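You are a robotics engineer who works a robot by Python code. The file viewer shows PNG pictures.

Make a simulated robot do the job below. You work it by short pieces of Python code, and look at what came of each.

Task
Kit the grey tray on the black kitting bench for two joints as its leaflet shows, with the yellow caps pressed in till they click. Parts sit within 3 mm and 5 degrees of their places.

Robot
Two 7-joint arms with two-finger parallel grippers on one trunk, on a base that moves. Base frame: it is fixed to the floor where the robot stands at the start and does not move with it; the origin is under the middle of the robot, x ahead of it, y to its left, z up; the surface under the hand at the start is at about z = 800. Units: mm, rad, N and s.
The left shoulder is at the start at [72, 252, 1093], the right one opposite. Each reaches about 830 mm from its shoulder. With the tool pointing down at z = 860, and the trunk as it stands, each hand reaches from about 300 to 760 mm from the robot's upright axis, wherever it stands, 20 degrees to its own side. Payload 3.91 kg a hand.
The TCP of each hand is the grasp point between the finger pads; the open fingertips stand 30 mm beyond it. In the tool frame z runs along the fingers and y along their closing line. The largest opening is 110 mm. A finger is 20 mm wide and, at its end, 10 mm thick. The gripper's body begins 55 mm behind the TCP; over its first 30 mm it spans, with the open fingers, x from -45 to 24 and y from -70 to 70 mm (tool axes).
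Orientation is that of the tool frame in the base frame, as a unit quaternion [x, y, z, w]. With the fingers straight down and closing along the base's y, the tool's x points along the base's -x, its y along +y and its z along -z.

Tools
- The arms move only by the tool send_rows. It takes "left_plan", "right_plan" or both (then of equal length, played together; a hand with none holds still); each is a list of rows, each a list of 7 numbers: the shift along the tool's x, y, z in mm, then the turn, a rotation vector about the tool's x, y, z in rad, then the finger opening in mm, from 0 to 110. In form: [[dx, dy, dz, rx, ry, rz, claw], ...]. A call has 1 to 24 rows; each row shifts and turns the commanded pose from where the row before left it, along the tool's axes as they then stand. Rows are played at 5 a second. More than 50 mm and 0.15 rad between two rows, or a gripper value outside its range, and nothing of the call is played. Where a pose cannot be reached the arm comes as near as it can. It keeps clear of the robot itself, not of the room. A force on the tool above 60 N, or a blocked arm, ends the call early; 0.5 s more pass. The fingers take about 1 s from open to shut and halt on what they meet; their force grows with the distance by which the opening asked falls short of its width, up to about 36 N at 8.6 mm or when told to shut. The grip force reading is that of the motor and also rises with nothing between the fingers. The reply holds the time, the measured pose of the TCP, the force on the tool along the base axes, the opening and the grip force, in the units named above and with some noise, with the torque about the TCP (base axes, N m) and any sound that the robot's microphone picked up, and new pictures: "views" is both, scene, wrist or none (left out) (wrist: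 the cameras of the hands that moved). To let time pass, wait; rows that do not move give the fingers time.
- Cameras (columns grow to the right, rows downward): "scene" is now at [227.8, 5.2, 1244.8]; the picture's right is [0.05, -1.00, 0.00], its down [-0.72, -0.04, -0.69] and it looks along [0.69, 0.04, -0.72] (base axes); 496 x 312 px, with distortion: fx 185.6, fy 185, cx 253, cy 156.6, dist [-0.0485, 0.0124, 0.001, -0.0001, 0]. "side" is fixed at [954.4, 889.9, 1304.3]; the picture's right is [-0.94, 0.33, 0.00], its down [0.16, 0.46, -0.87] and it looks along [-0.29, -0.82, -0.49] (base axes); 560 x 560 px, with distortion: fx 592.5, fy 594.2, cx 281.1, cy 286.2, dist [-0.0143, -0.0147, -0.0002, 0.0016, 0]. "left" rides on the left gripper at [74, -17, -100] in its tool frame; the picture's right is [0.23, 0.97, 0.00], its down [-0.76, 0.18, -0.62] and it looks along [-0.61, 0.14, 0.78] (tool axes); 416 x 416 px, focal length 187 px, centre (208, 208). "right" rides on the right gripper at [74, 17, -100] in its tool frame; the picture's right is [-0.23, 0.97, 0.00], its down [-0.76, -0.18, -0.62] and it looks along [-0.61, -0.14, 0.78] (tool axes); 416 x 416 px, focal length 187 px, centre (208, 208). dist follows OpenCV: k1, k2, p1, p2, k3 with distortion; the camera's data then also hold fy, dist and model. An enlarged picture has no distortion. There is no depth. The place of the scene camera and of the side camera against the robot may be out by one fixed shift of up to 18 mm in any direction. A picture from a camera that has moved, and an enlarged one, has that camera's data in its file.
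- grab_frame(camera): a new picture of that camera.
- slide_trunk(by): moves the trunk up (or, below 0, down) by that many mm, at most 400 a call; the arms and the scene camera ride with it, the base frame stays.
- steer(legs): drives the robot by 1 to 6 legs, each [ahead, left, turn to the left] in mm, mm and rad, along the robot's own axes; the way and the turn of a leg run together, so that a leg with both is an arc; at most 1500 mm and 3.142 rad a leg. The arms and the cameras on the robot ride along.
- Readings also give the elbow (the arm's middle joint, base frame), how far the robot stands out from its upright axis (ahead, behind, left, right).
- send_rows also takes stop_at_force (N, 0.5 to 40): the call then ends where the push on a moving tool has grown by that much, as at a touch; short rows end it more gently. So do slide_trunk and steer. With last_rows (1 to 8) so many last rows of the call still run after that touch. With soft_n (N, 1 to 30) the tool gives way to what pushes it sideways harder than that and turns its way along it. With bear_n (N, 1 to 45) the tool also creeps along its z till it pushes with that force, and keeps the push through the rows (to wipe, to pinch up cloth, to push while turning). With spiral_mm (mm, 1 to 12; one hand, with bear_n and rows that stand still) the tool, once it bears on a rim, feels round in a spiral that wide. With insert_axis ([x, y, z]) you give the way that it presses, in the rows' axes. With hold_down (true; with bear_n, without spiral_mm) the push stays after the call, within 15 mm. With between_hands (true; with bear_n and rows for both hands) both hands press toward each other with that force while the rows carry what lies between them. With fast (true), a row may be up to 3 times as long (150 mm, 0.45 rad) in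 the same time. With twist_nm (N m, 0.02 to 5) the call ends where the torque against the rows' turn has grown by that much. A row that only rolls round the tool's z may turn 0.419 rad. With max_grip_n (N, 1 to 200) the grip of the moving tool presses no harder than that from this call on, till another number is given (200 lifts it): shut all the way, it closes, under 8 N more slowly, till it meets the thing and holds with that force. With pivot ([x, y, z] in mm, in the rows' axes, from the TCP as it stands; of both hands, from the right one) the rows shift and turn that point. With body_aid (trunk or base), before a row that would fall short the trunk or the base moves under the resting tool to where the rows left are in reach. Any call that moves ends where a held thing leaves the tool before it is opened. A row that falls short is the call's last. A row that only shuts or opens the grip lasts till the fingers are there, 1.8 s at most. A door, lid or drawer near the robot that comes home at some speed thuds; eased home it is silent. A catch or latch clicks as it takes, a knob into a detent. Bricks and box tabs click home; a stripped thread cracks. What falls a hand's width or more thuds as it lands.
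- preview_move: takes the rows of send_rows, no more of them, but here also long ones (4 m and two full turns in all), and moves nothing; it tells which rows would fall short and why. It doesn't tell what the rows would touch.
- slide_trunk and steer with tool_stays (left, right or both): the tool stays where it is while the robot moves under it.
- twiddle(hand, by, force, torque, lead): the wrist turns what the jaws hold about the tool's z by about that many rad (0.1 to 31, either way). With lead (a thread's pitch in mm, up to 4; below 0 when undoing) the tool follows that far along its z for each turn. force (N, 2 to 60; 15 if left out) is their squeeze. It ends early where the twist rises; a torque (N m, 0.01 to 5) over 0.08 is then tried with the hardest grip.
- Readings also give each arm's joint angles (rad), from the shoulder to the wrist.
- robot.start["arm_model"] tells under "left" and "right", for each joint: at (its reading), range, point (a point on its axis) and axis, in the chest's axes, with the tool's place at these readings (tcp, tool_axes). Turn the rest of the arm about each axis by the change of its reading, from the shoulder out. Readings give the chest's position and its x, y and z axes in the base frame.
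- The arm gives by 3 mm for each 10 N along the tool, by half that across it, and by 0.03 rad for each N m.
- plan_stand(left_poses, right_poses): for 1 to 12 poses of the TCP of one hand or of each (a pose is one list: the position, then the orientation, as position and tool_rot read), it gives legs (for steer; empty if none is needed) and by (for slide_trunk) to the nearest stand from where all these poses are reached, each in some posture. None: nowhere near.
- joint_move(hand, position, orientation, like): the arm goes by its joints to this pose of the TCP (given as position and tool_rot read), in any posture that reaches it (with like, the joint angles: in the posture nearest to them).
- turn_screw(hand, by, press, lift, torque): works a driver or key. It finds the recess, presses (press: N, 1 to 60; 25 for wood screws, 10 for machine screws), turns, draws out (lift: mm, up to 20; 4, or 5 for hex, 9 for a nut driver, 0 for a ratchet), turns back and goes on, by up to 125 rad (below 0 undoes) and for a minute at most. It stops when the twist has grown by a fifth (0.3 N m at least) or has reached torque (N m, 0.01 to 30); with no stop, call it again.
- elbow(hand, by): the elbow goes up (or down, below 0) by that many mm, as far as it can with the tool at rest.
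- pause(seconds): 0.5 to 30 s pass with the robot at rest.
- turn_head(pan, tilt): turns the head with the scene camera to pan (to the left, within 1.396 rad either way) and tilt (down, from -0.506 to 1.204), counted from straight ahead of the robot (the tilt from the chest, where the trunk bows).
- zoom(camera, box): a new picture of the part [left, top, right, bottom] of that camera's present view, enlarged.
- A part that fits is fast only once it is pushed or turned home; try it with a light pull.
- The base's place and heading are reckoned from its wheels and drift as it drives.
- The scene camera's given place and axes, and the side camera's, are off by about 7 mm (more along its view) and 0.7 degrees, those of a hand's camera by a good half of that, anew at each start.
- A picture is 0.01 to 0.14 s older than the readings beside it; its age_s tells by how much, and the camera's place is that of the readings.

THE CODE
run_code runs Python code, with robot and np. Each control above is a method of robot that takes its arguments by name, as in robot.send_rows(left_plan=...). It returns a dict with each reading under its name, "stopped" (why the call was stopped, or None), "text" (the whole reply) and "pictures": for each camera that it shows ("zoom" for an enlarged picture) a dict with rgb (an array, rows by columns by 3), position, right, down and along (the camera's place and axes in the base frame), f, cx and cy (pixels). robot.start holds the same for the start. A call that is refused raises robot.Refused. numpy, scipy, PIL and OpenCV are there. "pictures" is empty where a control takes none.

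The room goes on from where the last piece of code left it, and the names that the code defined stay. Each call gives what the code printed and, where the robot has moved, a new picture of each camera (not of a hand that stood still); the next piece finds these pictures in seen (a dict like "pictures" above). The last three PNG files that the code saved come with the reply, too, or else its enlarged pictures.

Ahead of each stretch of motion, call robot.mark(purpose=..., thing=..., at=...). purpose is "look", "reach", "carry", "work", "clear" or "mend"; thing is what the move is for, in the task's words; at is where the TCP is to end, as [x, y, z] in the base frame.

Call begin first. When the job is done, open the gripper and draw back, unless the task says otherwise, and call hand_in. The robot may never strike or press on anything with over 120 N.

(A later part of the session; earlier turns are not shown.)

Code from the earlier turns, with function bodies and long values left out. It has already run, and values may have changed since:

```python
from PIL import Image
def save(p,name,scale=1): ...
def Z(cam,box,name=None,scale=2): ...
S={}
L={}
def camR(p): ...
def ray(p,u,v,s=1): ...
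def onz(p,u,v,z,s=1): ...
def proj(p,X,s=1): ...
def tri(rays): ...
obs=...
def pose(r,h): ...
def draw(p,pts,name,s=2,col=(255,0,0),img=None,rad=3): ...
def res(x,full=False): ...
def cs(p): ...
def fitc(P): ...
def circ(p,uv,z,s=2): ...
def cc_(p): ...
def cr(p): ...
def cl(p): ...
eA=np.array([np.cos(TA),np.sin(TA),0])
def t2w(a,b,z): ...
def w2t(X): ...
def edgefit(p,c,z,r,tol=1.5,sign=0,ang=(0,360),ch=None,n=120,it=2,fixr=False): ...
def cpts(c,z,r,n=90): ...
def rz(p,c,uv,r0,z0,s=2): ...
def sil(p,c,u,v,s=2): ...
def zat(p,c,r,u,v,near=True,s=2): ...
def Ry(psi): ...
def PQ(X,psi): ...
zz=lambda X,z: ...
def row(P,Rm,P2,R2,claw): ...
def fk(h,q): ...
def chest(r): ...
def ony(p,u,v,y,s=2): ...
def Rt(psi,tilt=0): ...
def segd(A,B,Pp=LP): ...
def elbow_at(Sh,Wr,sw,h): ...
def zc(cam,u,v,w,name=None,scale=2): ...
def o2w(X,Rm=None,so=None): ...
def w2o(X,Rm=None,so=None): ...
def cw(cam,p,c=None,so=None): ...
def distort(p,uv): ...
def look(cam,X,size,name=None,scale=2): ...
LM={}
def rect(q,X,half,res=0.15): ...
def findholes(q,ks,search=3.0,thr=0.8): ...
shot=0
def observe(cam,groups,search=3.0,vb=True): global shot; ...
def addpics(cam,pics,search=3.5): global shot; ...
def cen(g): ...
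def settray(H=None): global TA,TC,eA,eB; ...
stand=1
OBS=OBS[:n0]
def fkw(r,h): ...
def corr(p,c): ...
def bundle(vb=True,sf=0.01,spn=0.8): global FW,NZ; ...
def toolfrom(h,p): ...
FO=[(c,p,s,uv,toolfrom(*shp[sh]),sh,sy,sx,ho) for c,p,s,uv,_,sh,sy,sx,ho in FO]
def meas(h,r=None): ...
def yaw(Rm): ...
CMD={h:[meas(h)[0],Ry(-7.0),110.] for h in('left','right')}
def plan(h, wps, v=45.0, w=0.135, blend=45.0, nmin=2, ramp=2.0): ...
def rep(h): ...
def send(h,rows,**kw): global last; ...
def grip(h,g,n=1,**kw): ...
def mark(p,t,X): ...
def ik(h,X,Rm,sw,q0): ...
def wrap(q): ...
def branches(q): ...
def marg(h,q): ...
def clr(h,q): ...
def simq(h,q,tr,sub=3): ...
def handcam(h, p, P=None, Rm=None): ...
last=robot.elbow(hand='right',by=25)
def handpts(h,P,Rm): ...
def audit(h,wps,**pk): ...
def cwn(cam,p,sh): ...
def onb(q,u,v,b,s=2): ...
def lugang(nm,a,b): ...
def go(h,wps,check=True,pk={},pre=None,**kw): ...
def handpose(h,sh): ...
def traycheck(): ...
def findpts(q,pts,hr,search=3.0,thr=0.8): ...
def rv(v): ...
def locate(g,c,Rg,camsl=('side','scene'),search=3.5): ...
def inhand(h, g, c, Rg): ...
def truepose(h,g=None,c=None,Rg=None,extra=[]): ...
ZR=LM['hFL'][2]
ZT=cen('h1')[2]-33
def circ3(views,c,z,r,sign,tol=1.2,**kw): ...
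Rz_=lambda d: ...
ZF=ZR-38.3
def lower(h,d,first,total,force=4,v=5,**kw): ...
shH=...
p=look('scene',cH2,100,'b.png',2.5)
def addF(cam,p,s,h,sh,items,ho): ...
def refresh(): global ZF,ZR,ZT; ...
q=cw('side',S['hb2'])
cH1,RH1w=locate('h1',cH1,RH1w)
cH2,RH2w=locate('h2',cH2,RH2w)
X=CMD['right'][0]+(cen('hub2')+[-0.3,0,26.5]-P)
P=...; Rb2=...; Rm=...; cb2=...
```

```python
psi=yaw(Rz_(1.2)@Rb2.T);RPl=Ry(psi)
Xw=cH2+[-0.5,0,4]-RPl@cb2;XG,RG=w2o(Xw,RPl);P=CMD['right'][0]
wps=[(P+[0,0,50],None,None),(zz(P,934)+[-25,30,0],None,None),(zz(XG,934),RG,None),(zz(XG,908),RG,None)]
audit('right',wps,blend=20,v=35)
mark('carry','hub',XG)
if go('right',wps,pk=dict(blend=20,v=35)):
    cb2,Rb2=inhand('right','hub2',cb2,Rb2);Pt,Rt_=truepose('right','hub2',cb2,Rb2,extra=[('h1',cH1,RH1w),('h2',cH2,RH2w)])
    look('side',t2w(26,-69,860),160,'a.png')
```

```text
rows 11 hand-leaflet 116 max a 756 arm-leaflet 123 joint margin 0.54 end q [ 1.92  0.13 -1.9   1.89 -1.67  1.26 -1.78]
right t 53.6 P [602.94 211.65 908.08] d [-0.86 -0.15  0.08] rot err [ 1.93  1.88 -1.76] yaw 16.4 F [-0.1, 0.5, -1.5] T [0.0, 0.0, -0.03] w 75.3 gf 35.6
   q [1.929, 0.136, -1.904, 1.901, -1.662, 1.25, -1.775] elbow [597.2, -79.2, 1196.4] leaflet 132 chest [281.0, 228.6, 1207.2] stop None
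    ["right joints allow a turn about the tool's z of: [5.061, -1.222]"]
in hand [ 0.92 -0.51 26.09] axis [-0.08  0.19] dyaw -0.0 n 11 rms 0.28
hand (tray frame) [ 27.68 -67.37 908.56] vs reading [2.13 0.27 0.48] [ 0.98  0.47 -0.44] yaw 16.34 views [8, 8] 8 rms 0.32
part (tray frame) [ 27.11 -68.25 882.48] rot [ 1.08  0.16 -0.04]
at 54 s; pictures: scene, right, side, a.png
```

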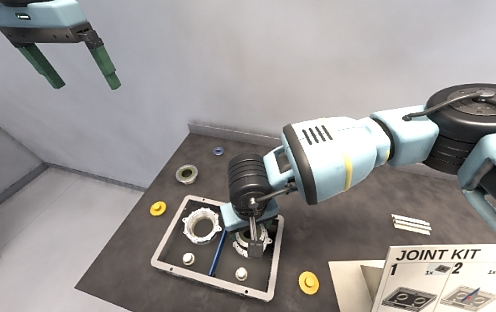

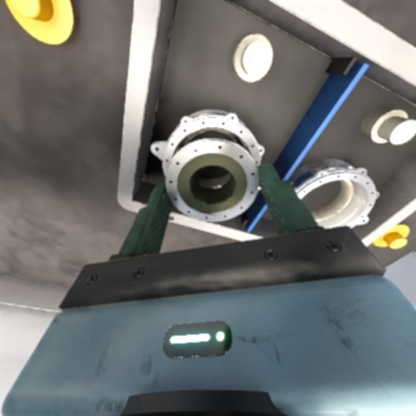

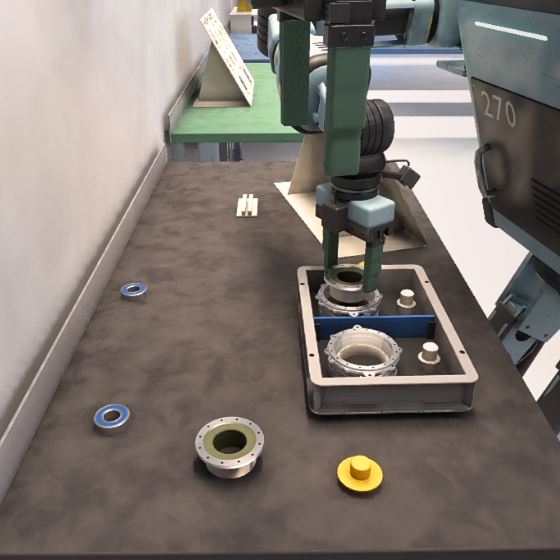

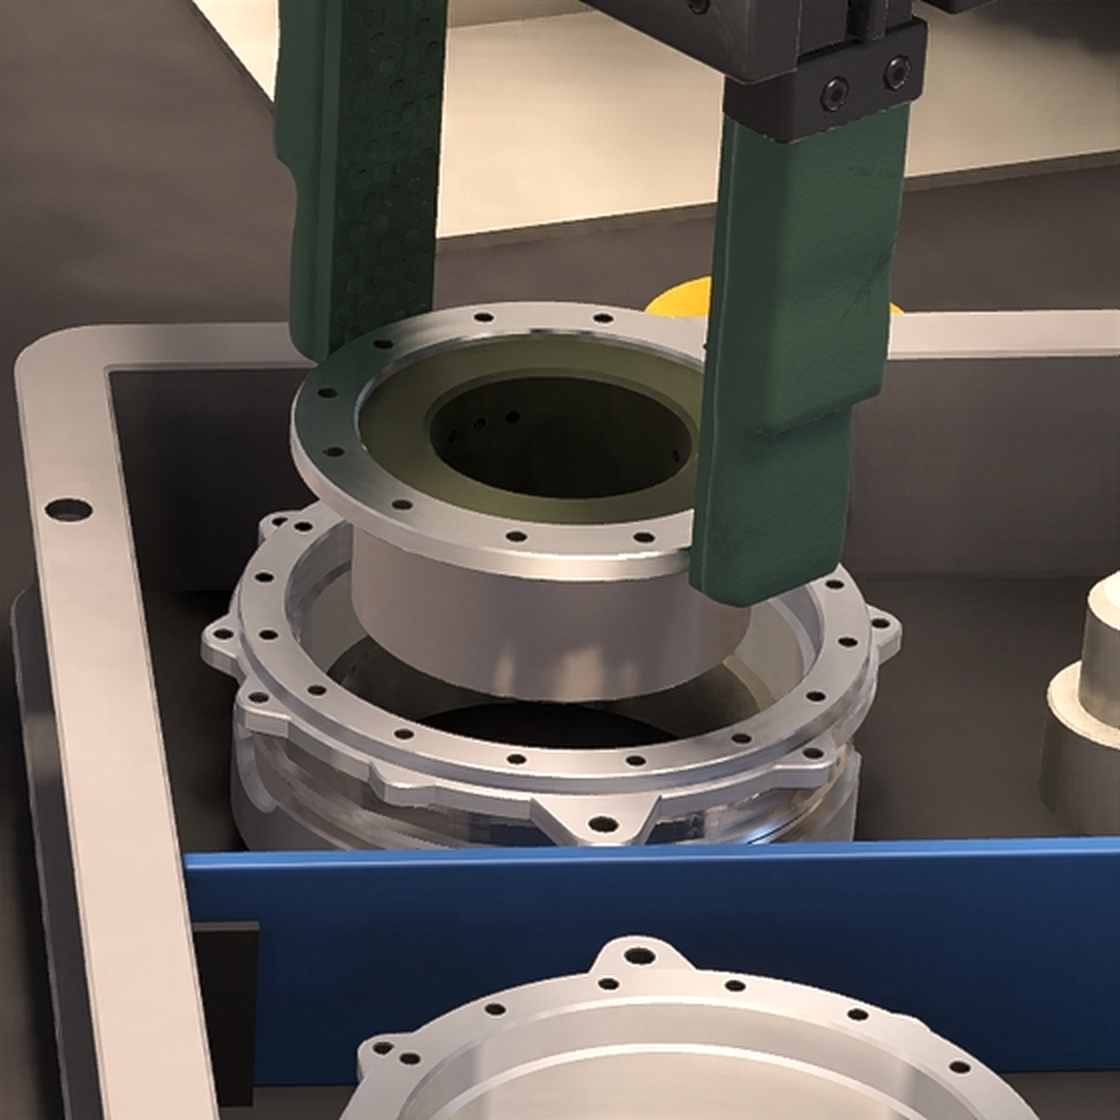

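```python
d=(cH2-0.35*eA-(Pt+Rt_@cb2))*[1,1,0]
mark('carry','hub',CMD['right'][0]+d-[0,0,26.5])
lower('right',d,10,29,force=3)
cb2,Rb2=inhand('right','hub2',cb2,Rb2);Pt,Rt_=truepose('right','hub2',cb2,Rb2,extra=[('h1',cH1,RH1w),('h2',cH2,RH2w)])
look('side',t2w(26,-69,860),160,'a.png');zc('right',215,190,170,'b.png',2);
```

```text
right t 55.5 P [602.79 210.95 882.2 ] d [-0.01 -0.74  0.  ] rot err [ 1.97  3.   -3.04] yaw 16.3 F [-0.2, 0.5, -2.6] T [0.05, -0.02, -0.02] w 75.3 gf 35.9
   q [1.883, 0.126, -1.939, 1.873, -1.71, 1.223, -1.773] elbow [598.5, -77.7, 1182.6] leaflet 120 chest [281.0, 228.5, 1207.1] stop stopped in row 6 (right hand): the force on the tool changed by as much as was asked; the commanded pose now lies on the row's line, as far along as the tool got
    ["right joints allow a turn about the tool's z of: [5.061, -1.222]", "stopped in row 6 (right hand): the force on the tool changed by as much as was asked; the commanded pose now lies on the row's line, as far along as the tool got"]
   sank 25.799075850293093
in hand [ 0.92 -0.52 26.11] axis [-0.03  0.02] dyaw -0.02 n 12 rms 0.22
hand (tray frame) [ 27.04 -67.62 883.21] vs reading [1.6  0.92 1.01] [0.28 0.01 0.86] yaw 16.34 views [8, 10] 8 rms 0.25
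part (tray frame) [ 26.48 -68.53 857.11] rot [1.1 0.2 0.1]
at 56 s; pictures: scene, right, side, a.png, b.png
```

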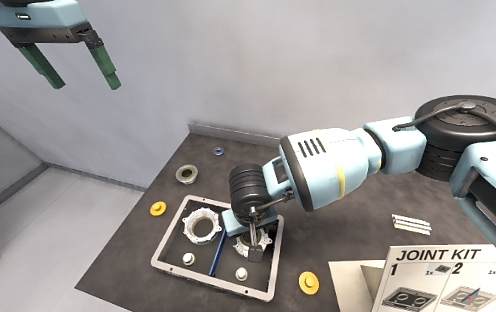

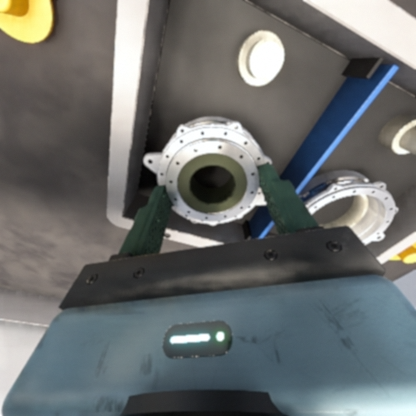

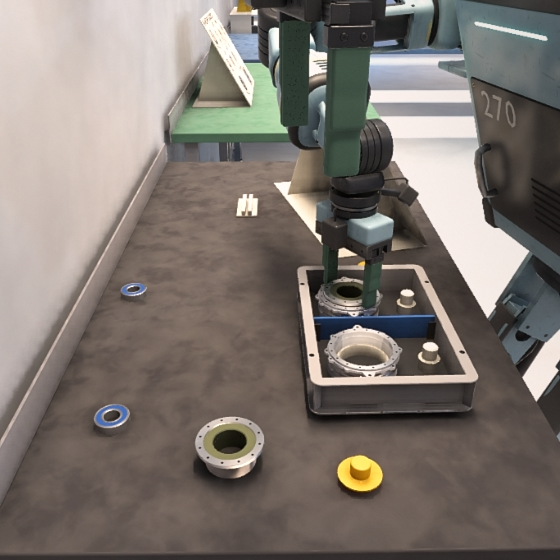

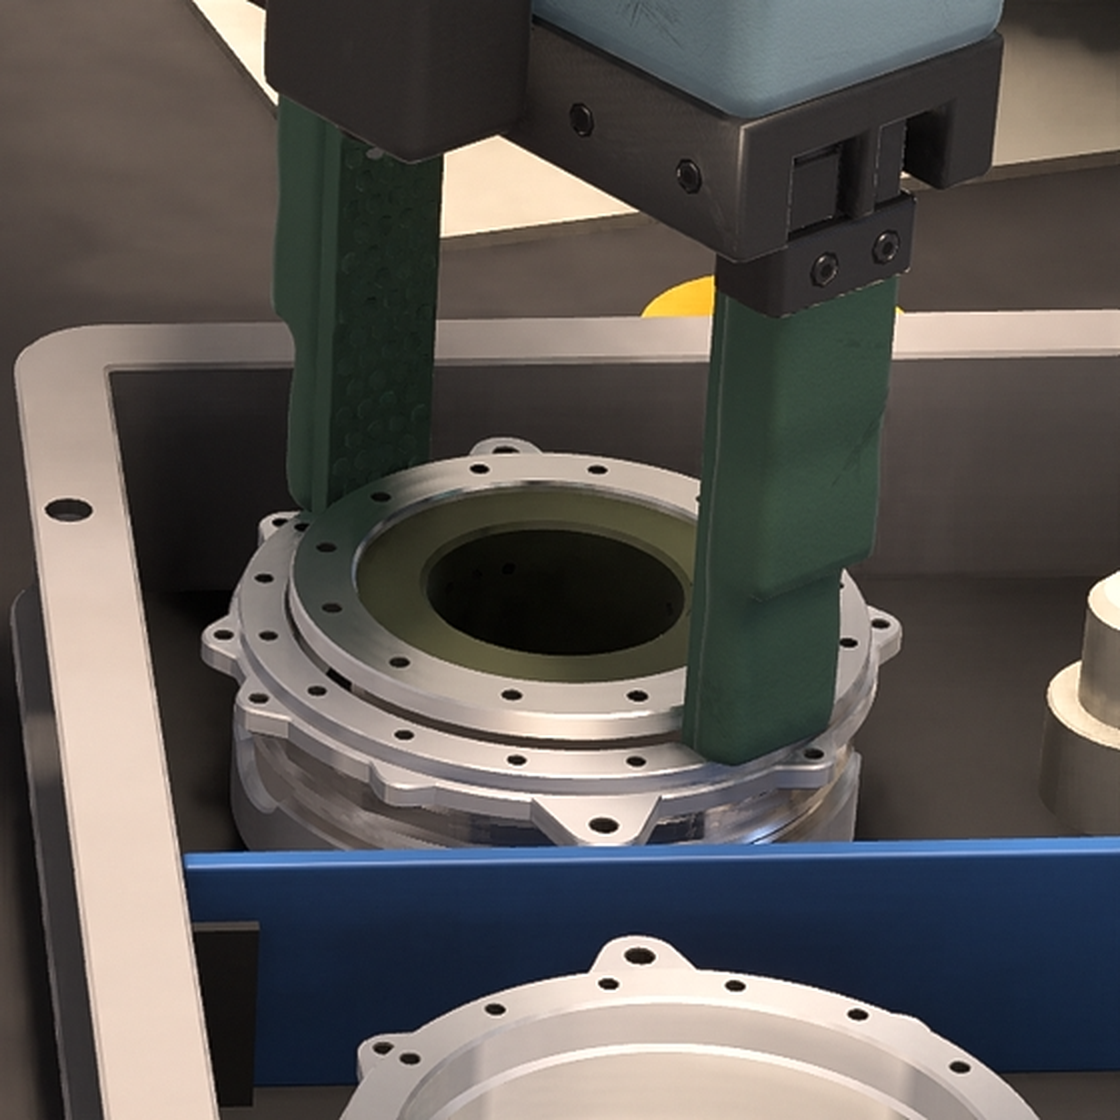

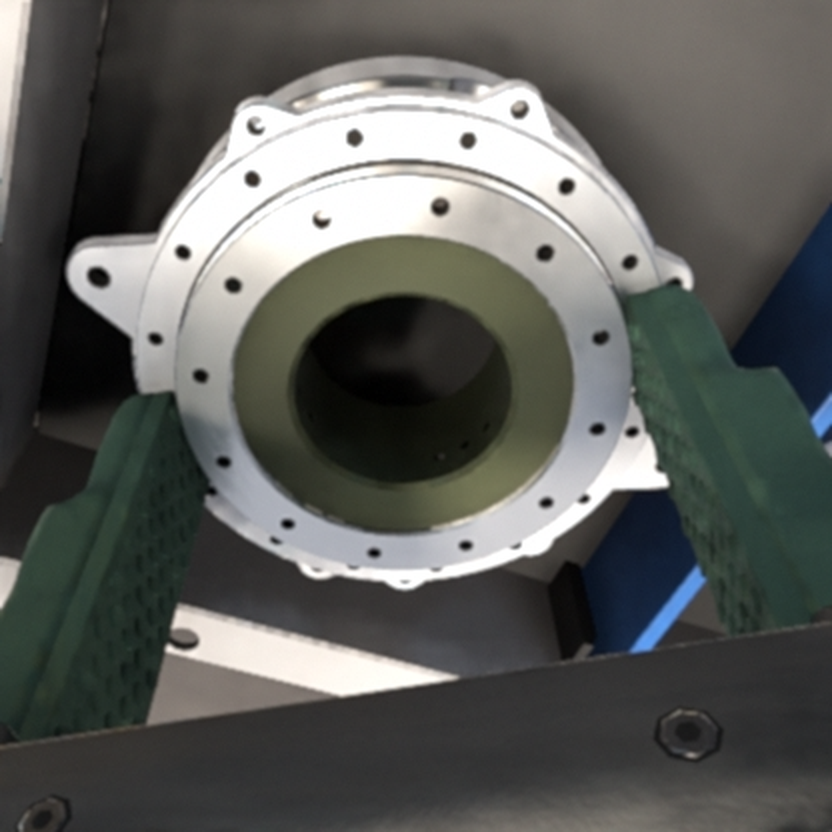

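```python
mark('clear','hub',CMD['right'][0]);grip('right',84)
cB2,RB2w=locate('hub2',cH2+[0,0,4],Rz_(1.1),('side',),4)
inhand('right','hub2',cb2+[0,0,1],Rb2)
look('side',t2w(26,-69,860),160,'a.png');zc('right',215,190,170,'b.png',2);
```

```text
right t 56.1 P [602.78 210.95 882.33] d [-0.02 -0.74  0.13] rot err [ 1.96  2.89 -3.04] yaw 16.3 F [0.1, 0.4, -0.6] T [0.02, 0.0, -0.02] w 84.1 gf 0.1
   q [1.883, 0.126, -1.939, 1.873, -1.71, 1.223, -1.773] elbow [598.5, -77.7, 1182.6] leaflet 120 chest [280.9, 228.5, 1207.2] stop None
    ["right joints allow a turn about the tool's z of: [5.061, -1.222]"]
Traceback (most recent call last):
  File "code52", line 3, in <module>
    cB2,RB2w=locate('hub2',cH2+[0,0,4],Rz_(1.1),('side',),4)
             ~~~~~~^^^^^^^^^^^^^^^^^^^^^^^^^^^^^^^^^^^^^^^^^
  File "code41", line 25, in locate
    s=least_squares(f,np.zeros(6),loss='soft_l1',x_scale='jac');c2=c+s.x[:3];R2=rv(s.x[3:])@Rg
  File "code41", line 24, in <lambda>
    f=lambda x:np.concatenate([((proj(q,c+x[:3]+MOD[g][i]@(rv(x[3:])@Rg).T)-uv)/q['f']/0.0003*w).ravel() for q,i,uv,w in ob])
               ~~~~~~~~~~~~~~^^^^^^^^^^^^^^^^^^^^^^^^^^^^^^^^^^^^^^^^^^^^^^^^^^^^^^^^^^^^^^^^^^^^^^^^^^^^^^^^^^^^^^^^^^^^^^^^
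ValueError: need at least one array to concatenate
at 56 s; pictures: scene, right, side, 487_zoom.png
```

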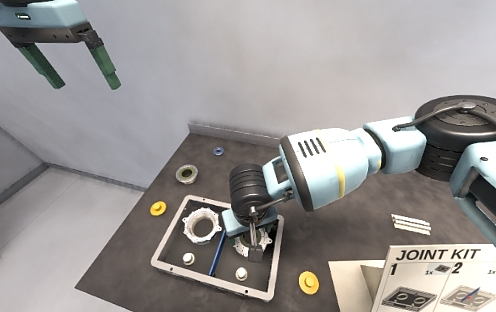

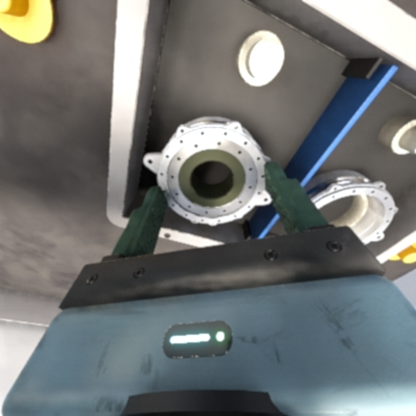

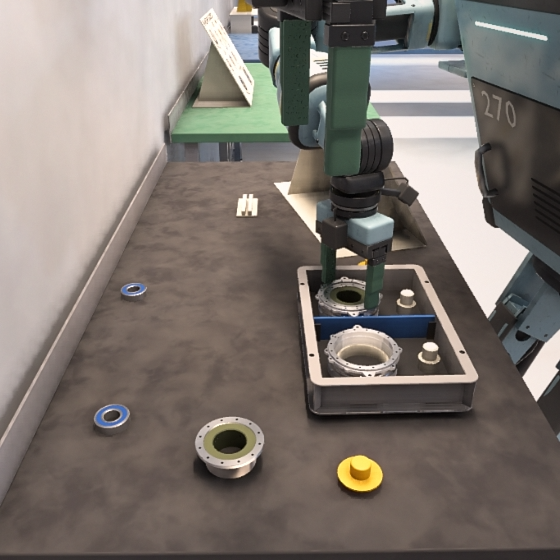

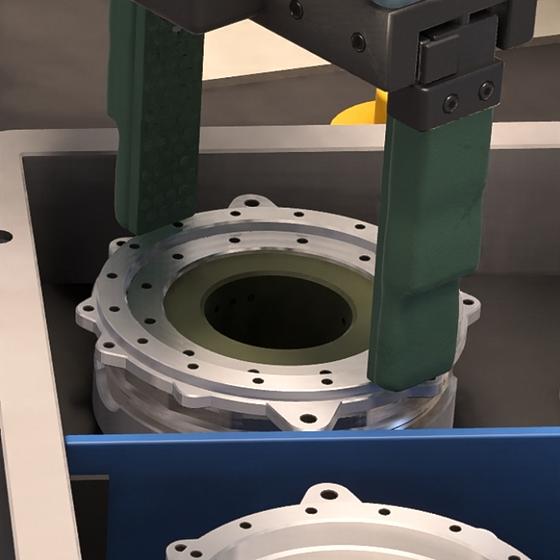

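```python
cB2,RB2w=locate('hub2',cH2+[0,0,-2],Rz_(1.1),('side',),4)
c_,R__=inhand('right','hub2',cb2+[0,0,7],Rb2);print(w2t(Pt+Rt_@c_))
import os,glob
fs=sorted(glob.glob('*_zoom.png'),key=lambda s:int(s.split('_')[0]));print(fs[:12])
im=Image.open(fs[7]);im.crop((150,80,360,200)).resize((1260,720),Image.BICUBIC).save('a.png')
```

```text
hub2 at [604.   207.3  849.18] tray [ 26.52 -68.44 849.18] rot [ 1.27 -0.04  0.12] n [7] rms 0.14
in hand [ 0.86 -0.74 34.5 ] axis [0.06 0.23] dyaw -0.08 n 12 rms 0.18
[ 26.62 -68.67 848.71]
[]
Traceback (most recent call last):
  File "code53", line 6, in <module>
    im=Image.open(fs[7]);im.crop((150,80,360,200)).resize((1260,720),Image.BICUBIC).save('a.png')
                  ~~^^^
IndexError: list index out of range
at 56 s; pictures: 490_zoom.png, 492_zoom.png
```

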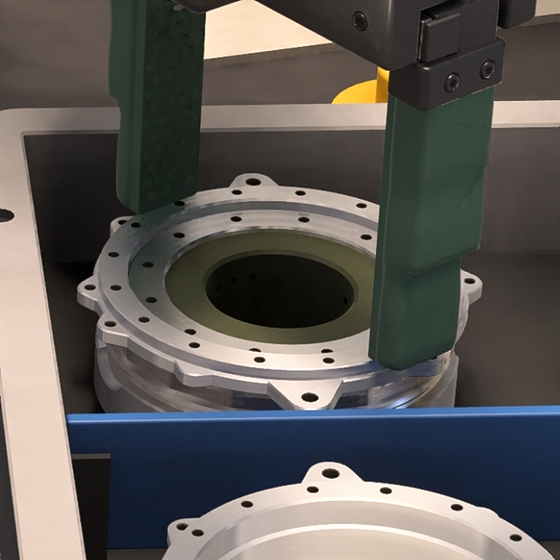

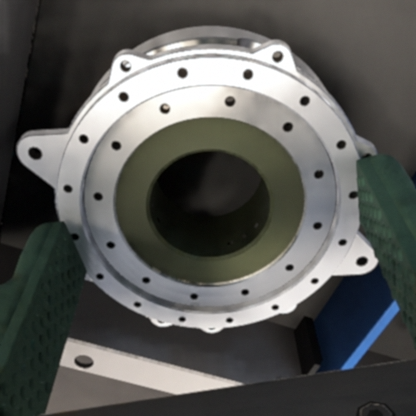

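```python
cB2=zz((cB2+Pt+Rt_@c_)/2,848.9)
PT={}
for k in('b1','b2','cap1','cap2'):
    PT[k],e=tri([ray(cw(c,p,so=np.zeros(3)),u,v,s) for c,p,u,v,s in obs[k]]);print(k,PT[k],e)
for k,ps in(('b1',S['b1']),('b2',S['h2'])):
    f=edgefit(cw('side',ps),PT[k],ZT+12,18.2,1,-1,ch=(-1,0,1));print(k,f,ZT)
def prev(h,wps):
    P,Rm,g=CMD[h];rows=[]
    for X,R2,g2 in wps:
        R2=Rm if R2 is None else R2;g=g if g2 is None else g2;rows.append(row(P,Rm,X,R2,g));P,Rm=np.array(X,float),R2
    return robot.preview_move(**{h+'_plan':rows})['text']
def tipto(X,Rm):return w2o(np.array(X,float))-30*Rm[:,2]
for tl in(10,15):
    Rm=Rt(-17.5,tl);Xb=tipto(zz(PT['b2'],ZT+4.5),Rm);w0=[(CMD['right'][0]+[0,0,40],None,None),(Xb+[0,0,70],Rm,55),(Xb,Rm,55)]
    audit('right',w0);print(tl,'b2',prev('right',w0))
    w0+=[(Xb+[0,0,90],Rm,42)]
    Xp=tipto(t2w(-61,-69,ZF+20),Rm);print('  peg',prev('right',w0+[(Xp+[0,0,50],Rm,42),(Xp,Rm,42)]))
    R2=Rt(-197.5,tl);Xp=tipto(t2w(-61,-69,ZF+20),R2);print('  peg rev',prev('right',w0+[((Xp+Xb)/2+[0,0,70],Rt(-107,tl),42),(Xp+[0,0,50],R2,42),(Xp,R2,42)]))
```

```text
b1 [964.96 314.09 812.17] [0.4, 0.4]
b2 [900.95  12.6  811.8 ] [0.1, 0.1]
cap1 [720.82 491.65 824.26] [1.0, 2.0, 2.7]
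cap2 [494.98  69.81 825.22] [0.4, 0.1, 0.4]
b1 (array([964.73, 313.73]), 18.22, 0.03, 120) 799.3045453049322
b2 (array([901.05,  12.77]), 18.19, 0.04, 120) 799.3045453049322
rows 13 hand-leaflet 160 max a 879 arm-leaflet 79 joint margin 0.51 end q [ 1.71  0.11 -1.87  0.67 -1.58  1.09 -2.33]
10 b2 every row is in reach
  peg every row is in reach
  peg rev every row is in reach
rows 13 hand-leaflet 159 max a 871 arm-leaflet 84 joint margin 0.53 end q [ 1.73  0.17 -1.91  0.84 -1.69  1.02 -2.17]
15 b2 every row is in reach
  peg every row is in reach
  peg rev every row is in reach
at 56 s; pictures: scene, side
```

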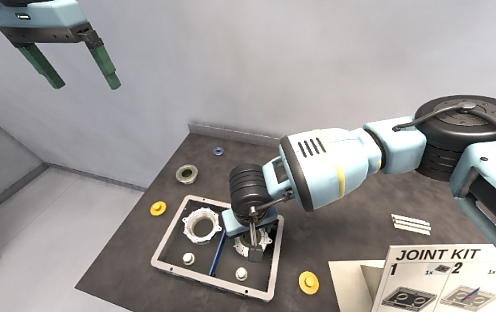

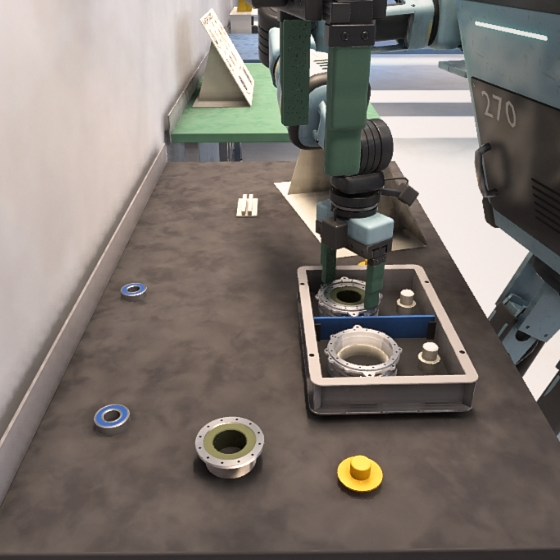

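```python
def go2(wl,wr,pkl={},pkr={},**kw):
    global last
    n=max(len(plan('left',wl,**pkl)[0]),len(plan('right',wr,**pkr)[0]))
    rl,tl_=plan('left',wl,nmin=n,**pkl);rr,tr_=plan('right',wr,nmin=n,**pkr);assert len(rl)==len(rr)<=24
    t=robot.preview_move(left_plan=rl,right_plan=rr)['text']
    if 'every row is in reach' not in t:print('NOT MOVED',t);return False
    last=robot.send_rows(left_plan=rl,right_plan=rr,**kw)
    for h,t_ in(('left',tl_),('right',tr_)):CMD[h]=list(t_[-1]) if not last['stopped'] else [*meas(h),t_[-1][2]];rep(h)
    return not last['stopped']
RB2=Rt(-17.5,12);XB2=tipto([901.0,12.7,ZT+4.3],RB2)
HB1=w2o(cen('hub1'))
wr=[(CMD['right'][0]+[0,0,45],None,84),(XB2+[-30,25,95],RB2,58),(XB2+[0,0,40],RB2,58)]
wl=[(zz(HB1,930),Ry(-7),90),(zz(HB1,882),Ry(-7),90)]
audit('right',wr,blend=22);audit('left',wl)
mark('reach','hub',zz(HB1,854))
if go2(wl,wr,pkr=dict(blend=22)):
    observe('left',['hub1'],5);shH=shot
    P,Rm=handpose('left',shH);print('true hand',P,yaw(Rm),'hub1',cen('hub1'),'cmd',o2w(CMD['left'][0]))
    cB2,RB2w=locate('hub2',cB2,RB2w);traycheck()
    S['hb1']=look('side',cen('hub1')+[0,0,15],120,'a.png');L['f']=zc('left',205,180,170,'b.png',2.5)
```

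```text
rows 12 hand-leaflet 161 max a 876 arm-leaflet 100 joint margin 0.53 end q [ 1.79  0.18 -1.88  0.85 -1.61  1.11 -2.22]
rows 10 hand-leaflet 457 max a 727 arm-leaflet 516 joint margin -0.12 end q [-0.97  2.68  0.65  1.37  2.06 -0.88  0.62]
left t 59.0 P [846.28 420.9  883.77] d [ 1.53 -0.9   1.77] rot err [ 2.   -5.37 -1.45] yaw -7.1 F [0.0, -0.6, -0.7] T [-0.04, 0.0, -0.05] w 90.9 gf 0.0
   q [-1.117, 2.56, 0.963, 1.377, 1.787, -1.059, 0.71] elbow [640.2, 601.4, 1213.4] leaflet 516 chest [280.8, 228.5, 1207.5] stop None
    ["left joints allow a turn about the tool's z of: [3.665, -2.269]", "right joints allow a turn about the tool's z of: [5.236, -0.698]"]
right t 59.0 P [895.37  18.39 873.79] d [ 0.56 -0.3   0.84] rot err [ 2.87 -2.04 -0.37] yaw -17.5 F [0.3, 0.1, -1.0] T [0.01, -0.02, 0.03] w 59.3 gf 0.0
   q [1.794, 0.185, -1.88, 0.857, -1.611, 1.11, -2.224] elbow [594.2, -98.4, 1152.8] leaflet 101 chest [280.8, 228.5, 1207.5] stop None
    ["left joints allow a turn about the tool's z of: [3.665, -2.269]", "right joints allow a turn about the tool's z of: [5.236, -0.698]"]
left hub1_0 10 [0.56 1.41] [0.02 0.03]
true hand [846.4  416.46 883.36] -7.06343017128409 hub1 [845.21 417.71 828.33] cmd [845.21 417.71 882.  ]
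hub2 at [603.79 206.99 848.85] tray [ 26.42 -68.79 848.85] rot [ 1.21 -0.06  0.04] n [10, 12] rms 0.09
hFL [ 0.07 -0.04]; hNL [ 0.08 -0.05]; hNR [ 0.07 -0.11];
at 59 s; pictures: scene, right, left, side, a.png, b.png
```

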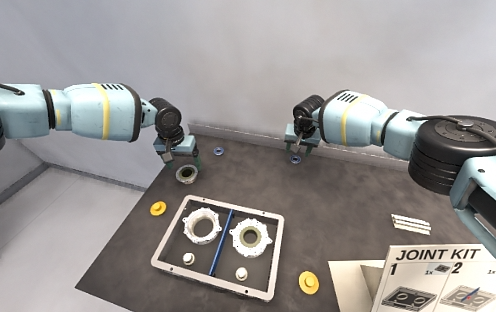

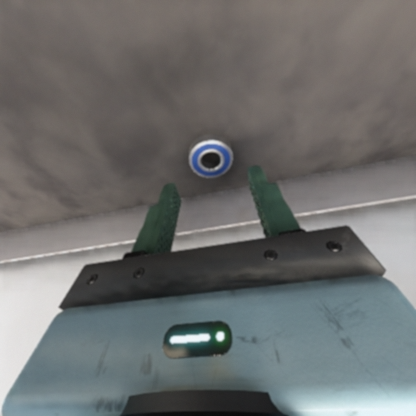

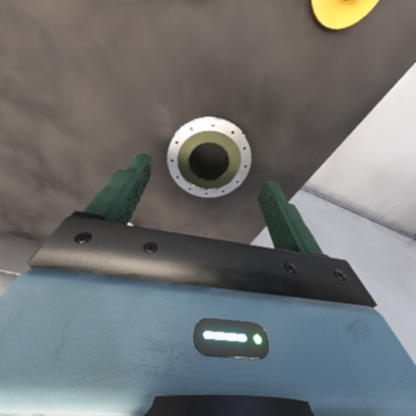

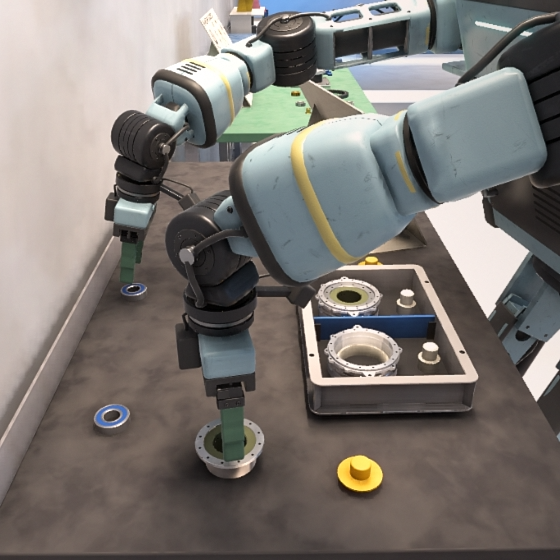

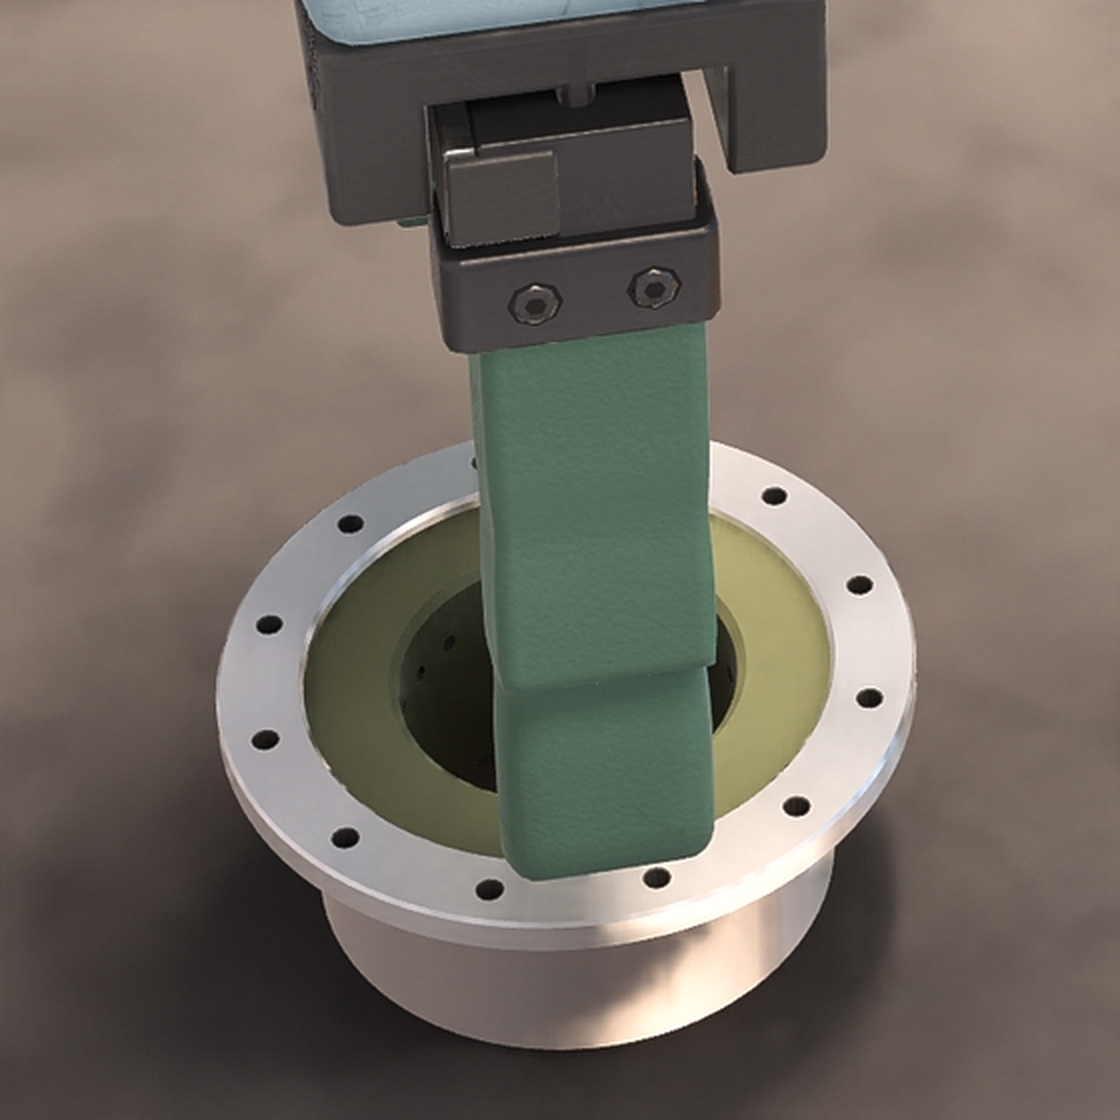

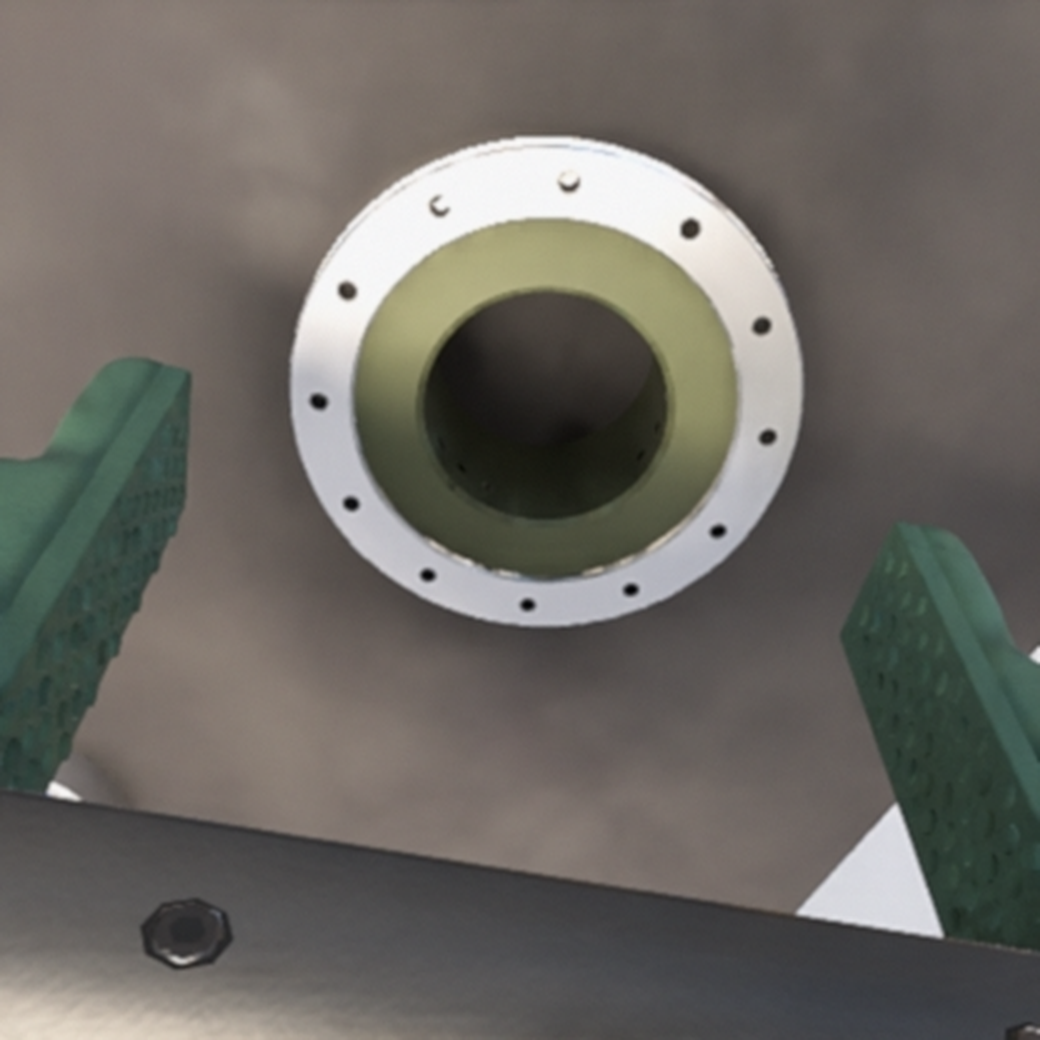

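```python
addF('left',L['f'],2.5,'left',shH,[((190,371),-1,1),((898,522),1,1),((841,636),1,-1),((186,503),-1,-1)],45.8)
bundle(False);refresh()
P,Rm=handpose('left',shH);print('true hand',P,yaw(Rm),'hub1',cen('hub1'),'cmd',o2w(CMD['left'][0]))
q=cw('side',S['hb1']);print(proj(q,[P+Rm@[-9.5,-45.8,30]],2),'seen (398,227)')
cH1,RH1w=locate('h1',cH1,RH1w);cH2,RH2w=locate('h2',cH2,RH2w);cB2,RB2w=locate('hub2',cB2,RB2w)
X=CMD['left'][0]+(cen('hub1')+[0,0,26.5]-P)
w=[(X,None,85)];print('hub1',prev('left',w))
w+=[(zz(X,934),None,75),(zz(w2o(cH1),934),Ry(-43.6),75),(zz(w2o(cH1),882),None,75)];print('ringL',prev('left',w))
w+=[(zz(w2o(cH1),920),None,75),(zz(w2o(PT['cap1']),920),Ry(-50),40),(zz(w2o(PT['cap1']),841),None,40)];print('cap1',prev('left',w))
w+=[(zz(w2o(PT['cap1']),920),None,40),(zz(w2o(cH1),920),None,22),(zz(w2o(cH1),878),None,22),(zz(w2o(cH1),920),None,22)];print('capL',prev('left',w))
print('cap2',prev('left',w+[(zz(w2o(PT['cap2']),920),Ry(-94),40),(zz(w2o(PT['cap2']),841),None,40)]))
Rm2=Rt(-15,20);print('b1',prev('left',w+[(tipto(zz(PT['b1'],880),Rm2),Rm2,55),(tipto(zz(PT['b1'],804),Rm2),Rm2,55)]))
```

```text
cost 60.07256926149395
side [3.06 7.93 4.46] [-0.12  0.07  0.04] -0.02
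scene [-3.85 12.67  8.61] [-0.75  0.27 -0.2 ] -0.16
left [-0.11  1.55 -1.24] [-0.04 -0.14 -0.04] -0.32
right [-2.27 -1.5  -7.22] [ 0.58 -0.68 -0.15] -0.1
stand 1 [-0.02 -4.32] -0.032950856552857816
finger [ 9.48 30.04]
h1 [822.3  201.39 832.28]
h2 [837.54 -89.64 832.28]
hub1 [844.79 417.17 828.3 ]
hub2 [734.87  47.18 828.31]
tray [599.19 280.14 857.31]
tray [599.19 280.14   0.  ] -17.48581810446295
true hand [845.54 416.56 884.25] -7.083345957369155 hub1 [844.79 417.17 828.3 ] cmd [844.86 417.34 882.  ]
[[408.77 218.12]] seen (398,227)
h1 at [645.18 338.27 851.9 ] tray [ 26.41  69.26 851.9 ] rot [65.61 -0.05  0.03] n [16, 16] rms 0.14
h2 at [603.76 206.63 851.8 ] tray [ 26.45 -68.75 851.8 ] rot [-94.22  -0.08   0.03] n [16, 16] rms 0.17
hub2 at [603.73 206.72 848.83] tray [ 26.39 -68.67 848.83] rot [ 1.23 -0.09  0.08] n [10, 12] rms 0.1
hub1 left hand would fall short: row 1 (row 1: joint 1, 2 at its end (1 is at the shoulder); short by 11.0 mm and 0.0 rad; another posture of the arm reaches the last pose; with body_aid the robot looks for a place from which the rows are in reach)
ringL left hand would fall short: row 1 (row 1: joint 1, 2 at its end (1 is at the shoulder); short by 11.0 mm and 0.0 rad; another posture of the arm reaches the last pose; with body_aid the robot looks for a place from which the rows are in reach)
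cap1 left hand would fall short: row 1 (row 1: joint 1, 2 at its end (1 is at the shoulder); short by 11.0 mm and 0.0 rad; another posture of the arm reaches the last pose; with body_aid the robot looks for a place from which the rows are in reach)
capL left hand would fall short: row 1 (row 1: joint 1, 2 at its end (1 is at the shoulder); short by 11.0 mm and 0.0 rad; another posture of the arm reaches the last pose; with body_aid the robot looks for a place from which the rows are in reach)
cap2 left hand would fall short: row 1, 12, 13 (row 1: joint 1, 2 at its end (1 is at the shoulder); short by 11.0 mm and 0.0 rad; another posture of the arm reaches the last pose; with body_aid the robot looks for a place from which the rows are in reach)
b1 left hand would fall short: row 1, 12, 13 (row 1: joint 1, 2 at its end (1 is at the shoulder); short by 11.0 mm and 0.0 rad; another posture of the arm reaches the last pose; with body_aid the robot looks for a place from which the rows are in reach)
at 59 s; pictures: scene, side, 527_zoom.png, 529_zoom.png, 531_zoom.png
```

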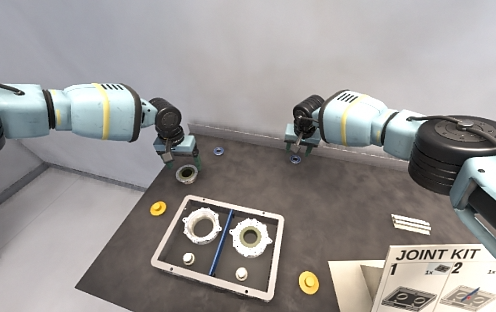

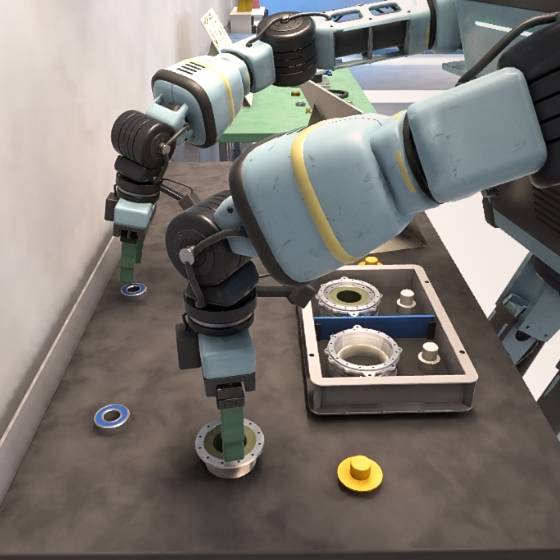

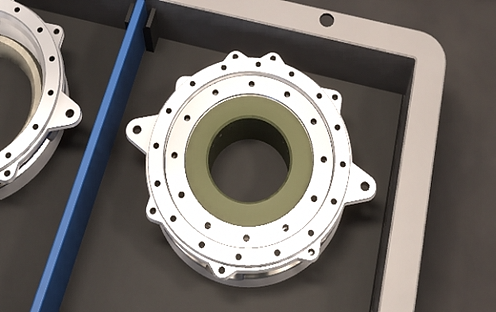

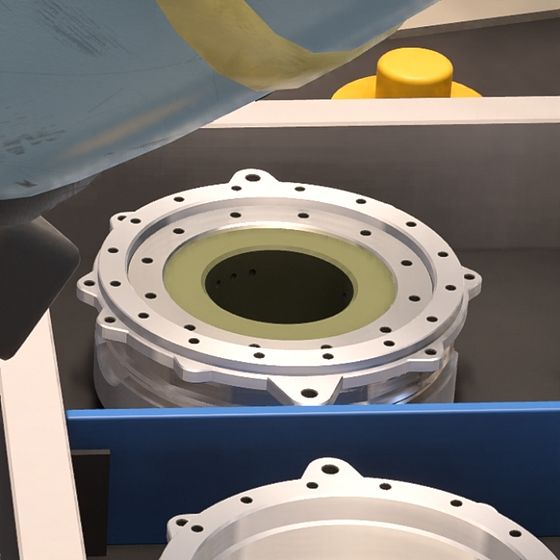

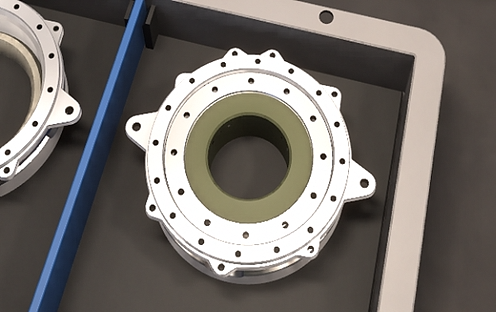

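```python
FO=[f[:8]+({55.:55.8,13.0:13.3,45.3:45.65,45.8:46.25}[f[8]],) for f in FO]
addF('side',S['hb1'],2,'left',shH,[((398,227),-1,-1)]*2,46.25)
bundle(False);refresh()
P,Rm=handpose('left',shH);print('true hand',P,yaw(Rm),'hub1',cen('hub1'),'cmd',o2w(CMD['left'][0]))
q=cw('side',S['hb1']);print(proj(q,[P+Rm@[-9.5,-46.25,30]],2),'seen (398,227)')
cH1,RH1w=locate('h1',cH1,RH1w);cH2,RH2w=locate('h2',cH2,RH2w);cB2,RB2w=locate('hub2',cB2,RB2w)
offL=P-o2w(CMD['left'][0])
for psi in(-7,-25,-40):
    for tl in(3,4,5,6,7):
        R2=Rt(psi,tl);X=tipto(cen('hub1')-[0,0,3.3]-offL,R2);print(psi,tl,prev('left',[(X,R2,85)])[:110])
```

```text
cost 43.11172709494696
side [3.41 7.75 3.87] [-0.13  0.03  0.01] -0.18
scene [-3.41 12.64  7.09] [-0.73  0.24 -0.25] -0.04
left [-0.3   1.62 -3.11] [-0.07 -0.09 -0.07] 0.0
right [-2.09 -1.44 -8.22] [ 0.55 -0.63 -0.21] 0.01
stand 1 [ 0.51 -3.91] -0.0311852838913443
finger [ 9.55 30.04]
h1 [822.83 202.02 832.61]
h2 [838.44 -89.32 832.62]
hub1 [845.1  418.   828.64]
hub2 [735.44  47.55 828.64]
tray [599.28 280.59 857.67]
tray [599.28 280.59   0.  ] -17.42860168436193
true hand [846.48 417.55 883.58] -7.07267637270681 hub1 [845.1  418.   828.64] cmd [845.38 417.76 882.  ]
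[[404.25 224.79]] seen (398,227)
h1 at [645.21 338.63 852.12] tray [ 26.44  69.13 852.12] rot [65.65 -0.02 -0.01] n [16, 16] rms 0.09
h2 at [603.85 206.93 852.06] tray [ 26.42 -68.91 852.06] rot [-94.19  -0.03  -0.01] n [16, 16] rms 0.14
hub2 at [603.89 206.93 849.13] tray [ 26.46 -68.9  849.13] rot [ 1.28 -0.06  0.03] n [10, 12] rms 0.13
-7 3 every row is in reach
-7 4 every row is in reach
-7 5 every row is in reach
-7 6 every row is in reach
-7 7 every row is in reach
-25 3 every row is in reach
-25 4 every row is in reach
-25 5 every row is in reach
-25 6 every row is in reach
-25 7 every row is in reach
-40 3 every row is in reach
-40 4 every row is in reach
-40 5 every row is in reach
-40 6 every row is in reach
-40 7 every row is in reach
at 59 s; pictures: scene, side, 546_zoom.png, 548_zoom.png, 550_zoom.png
```

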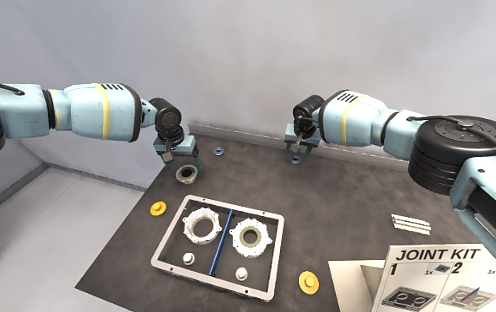

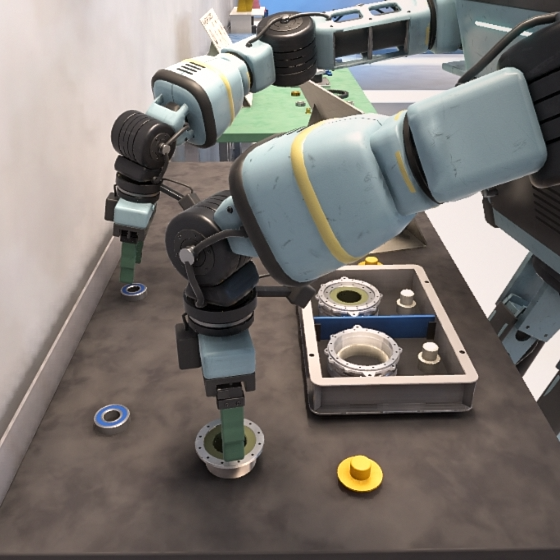

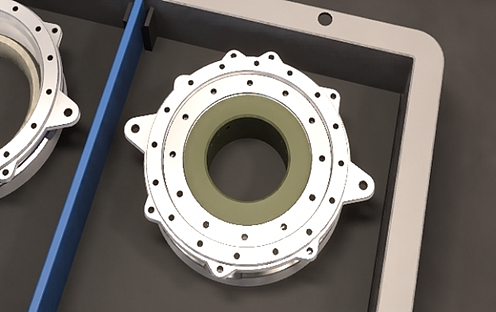

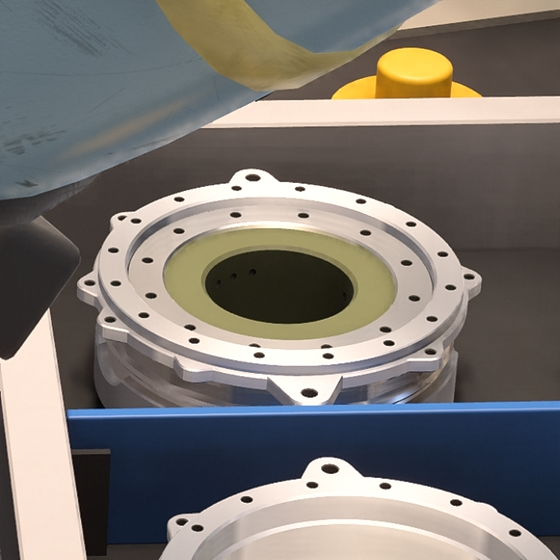

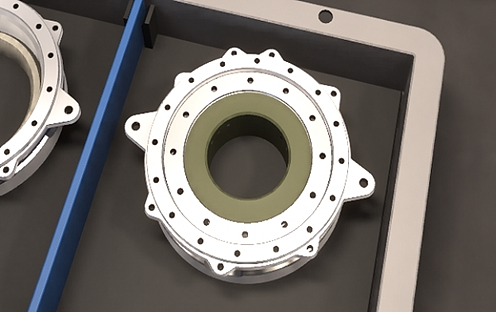

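```python
R2=Rt(-20,4);X=tipto(cen('hub1')-[0,0,3.4]-offL,R2)
mark('reach','hub',X)
if go('left',[(X,R2,86)],pk=dict(v=15)):
    P,Rm=o2w(*meas('left'));cb1,Rb1=inhand('left','hub1',np.array([0,0,26.5]),Rm.T)
    if abs(cb1[2]-26.5)<0.9 and np.abs(cb1[:2]).max()<2:
        grip('left',55,2);cb1,Rb1=inhand('left','hub1',cb1,Rb1)
    look('side',cen('hub1')+[0,0,10],120,'a.png');zc('left',205,190,170,'b.png',2)
```

```text
left t 60.3 P [842.15 422.8  853.88] d [ 0.75 -0.18  0.29] rot err [ 0.82 -1.66 -0.34] yaw -20.0 F [-0.2, 0.8, -0.9] T [-0.02, 0.03, 0.01] w 86.1 gf 0.1
   q [-1.161, 2.541, 0.944, 1.415, 1.696, -0.944, 0.545] elbow [637.6, 606.3, 1203.5] leaflet 516 chest [280.8, 228.4, 1207.5] stop None
    ["left joints allow a turn about the tool's z of: [3.491, -2.443]"]
in hand [-0.51 -0.28 26.37] axis [-4.17  0.24] dyaw 0.24 n 12 rms 0.33
left t 61.0 P [842.02 422.56 854.28] d [ 0.62 -0.41  0.69] rot err [ 0.46 -2.08 -1.18] yaw -20.1 F [-0.6, 0.5, -0.8] T [0.0, -0.03, -0.02] w 75.0 gf 36.0
   q [-1.159, 2.541, 0.944, 1.417, 1.696, -0.944, 0.545] elbow [637.6, 606.3, 1203.5] leaflet 516 chest [280.9, 228.5, 1207.4] stop None
    ["left joints allow a turn about the tool's z of: [3.491, -2.443]"]
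in hand [-0.46 -0.05 25.95] axis [-4.16  0.12] dyaw -0.23 n 12 rms 0.26
at 61 s; pictures: scene, left, side, a.png, b.png
```

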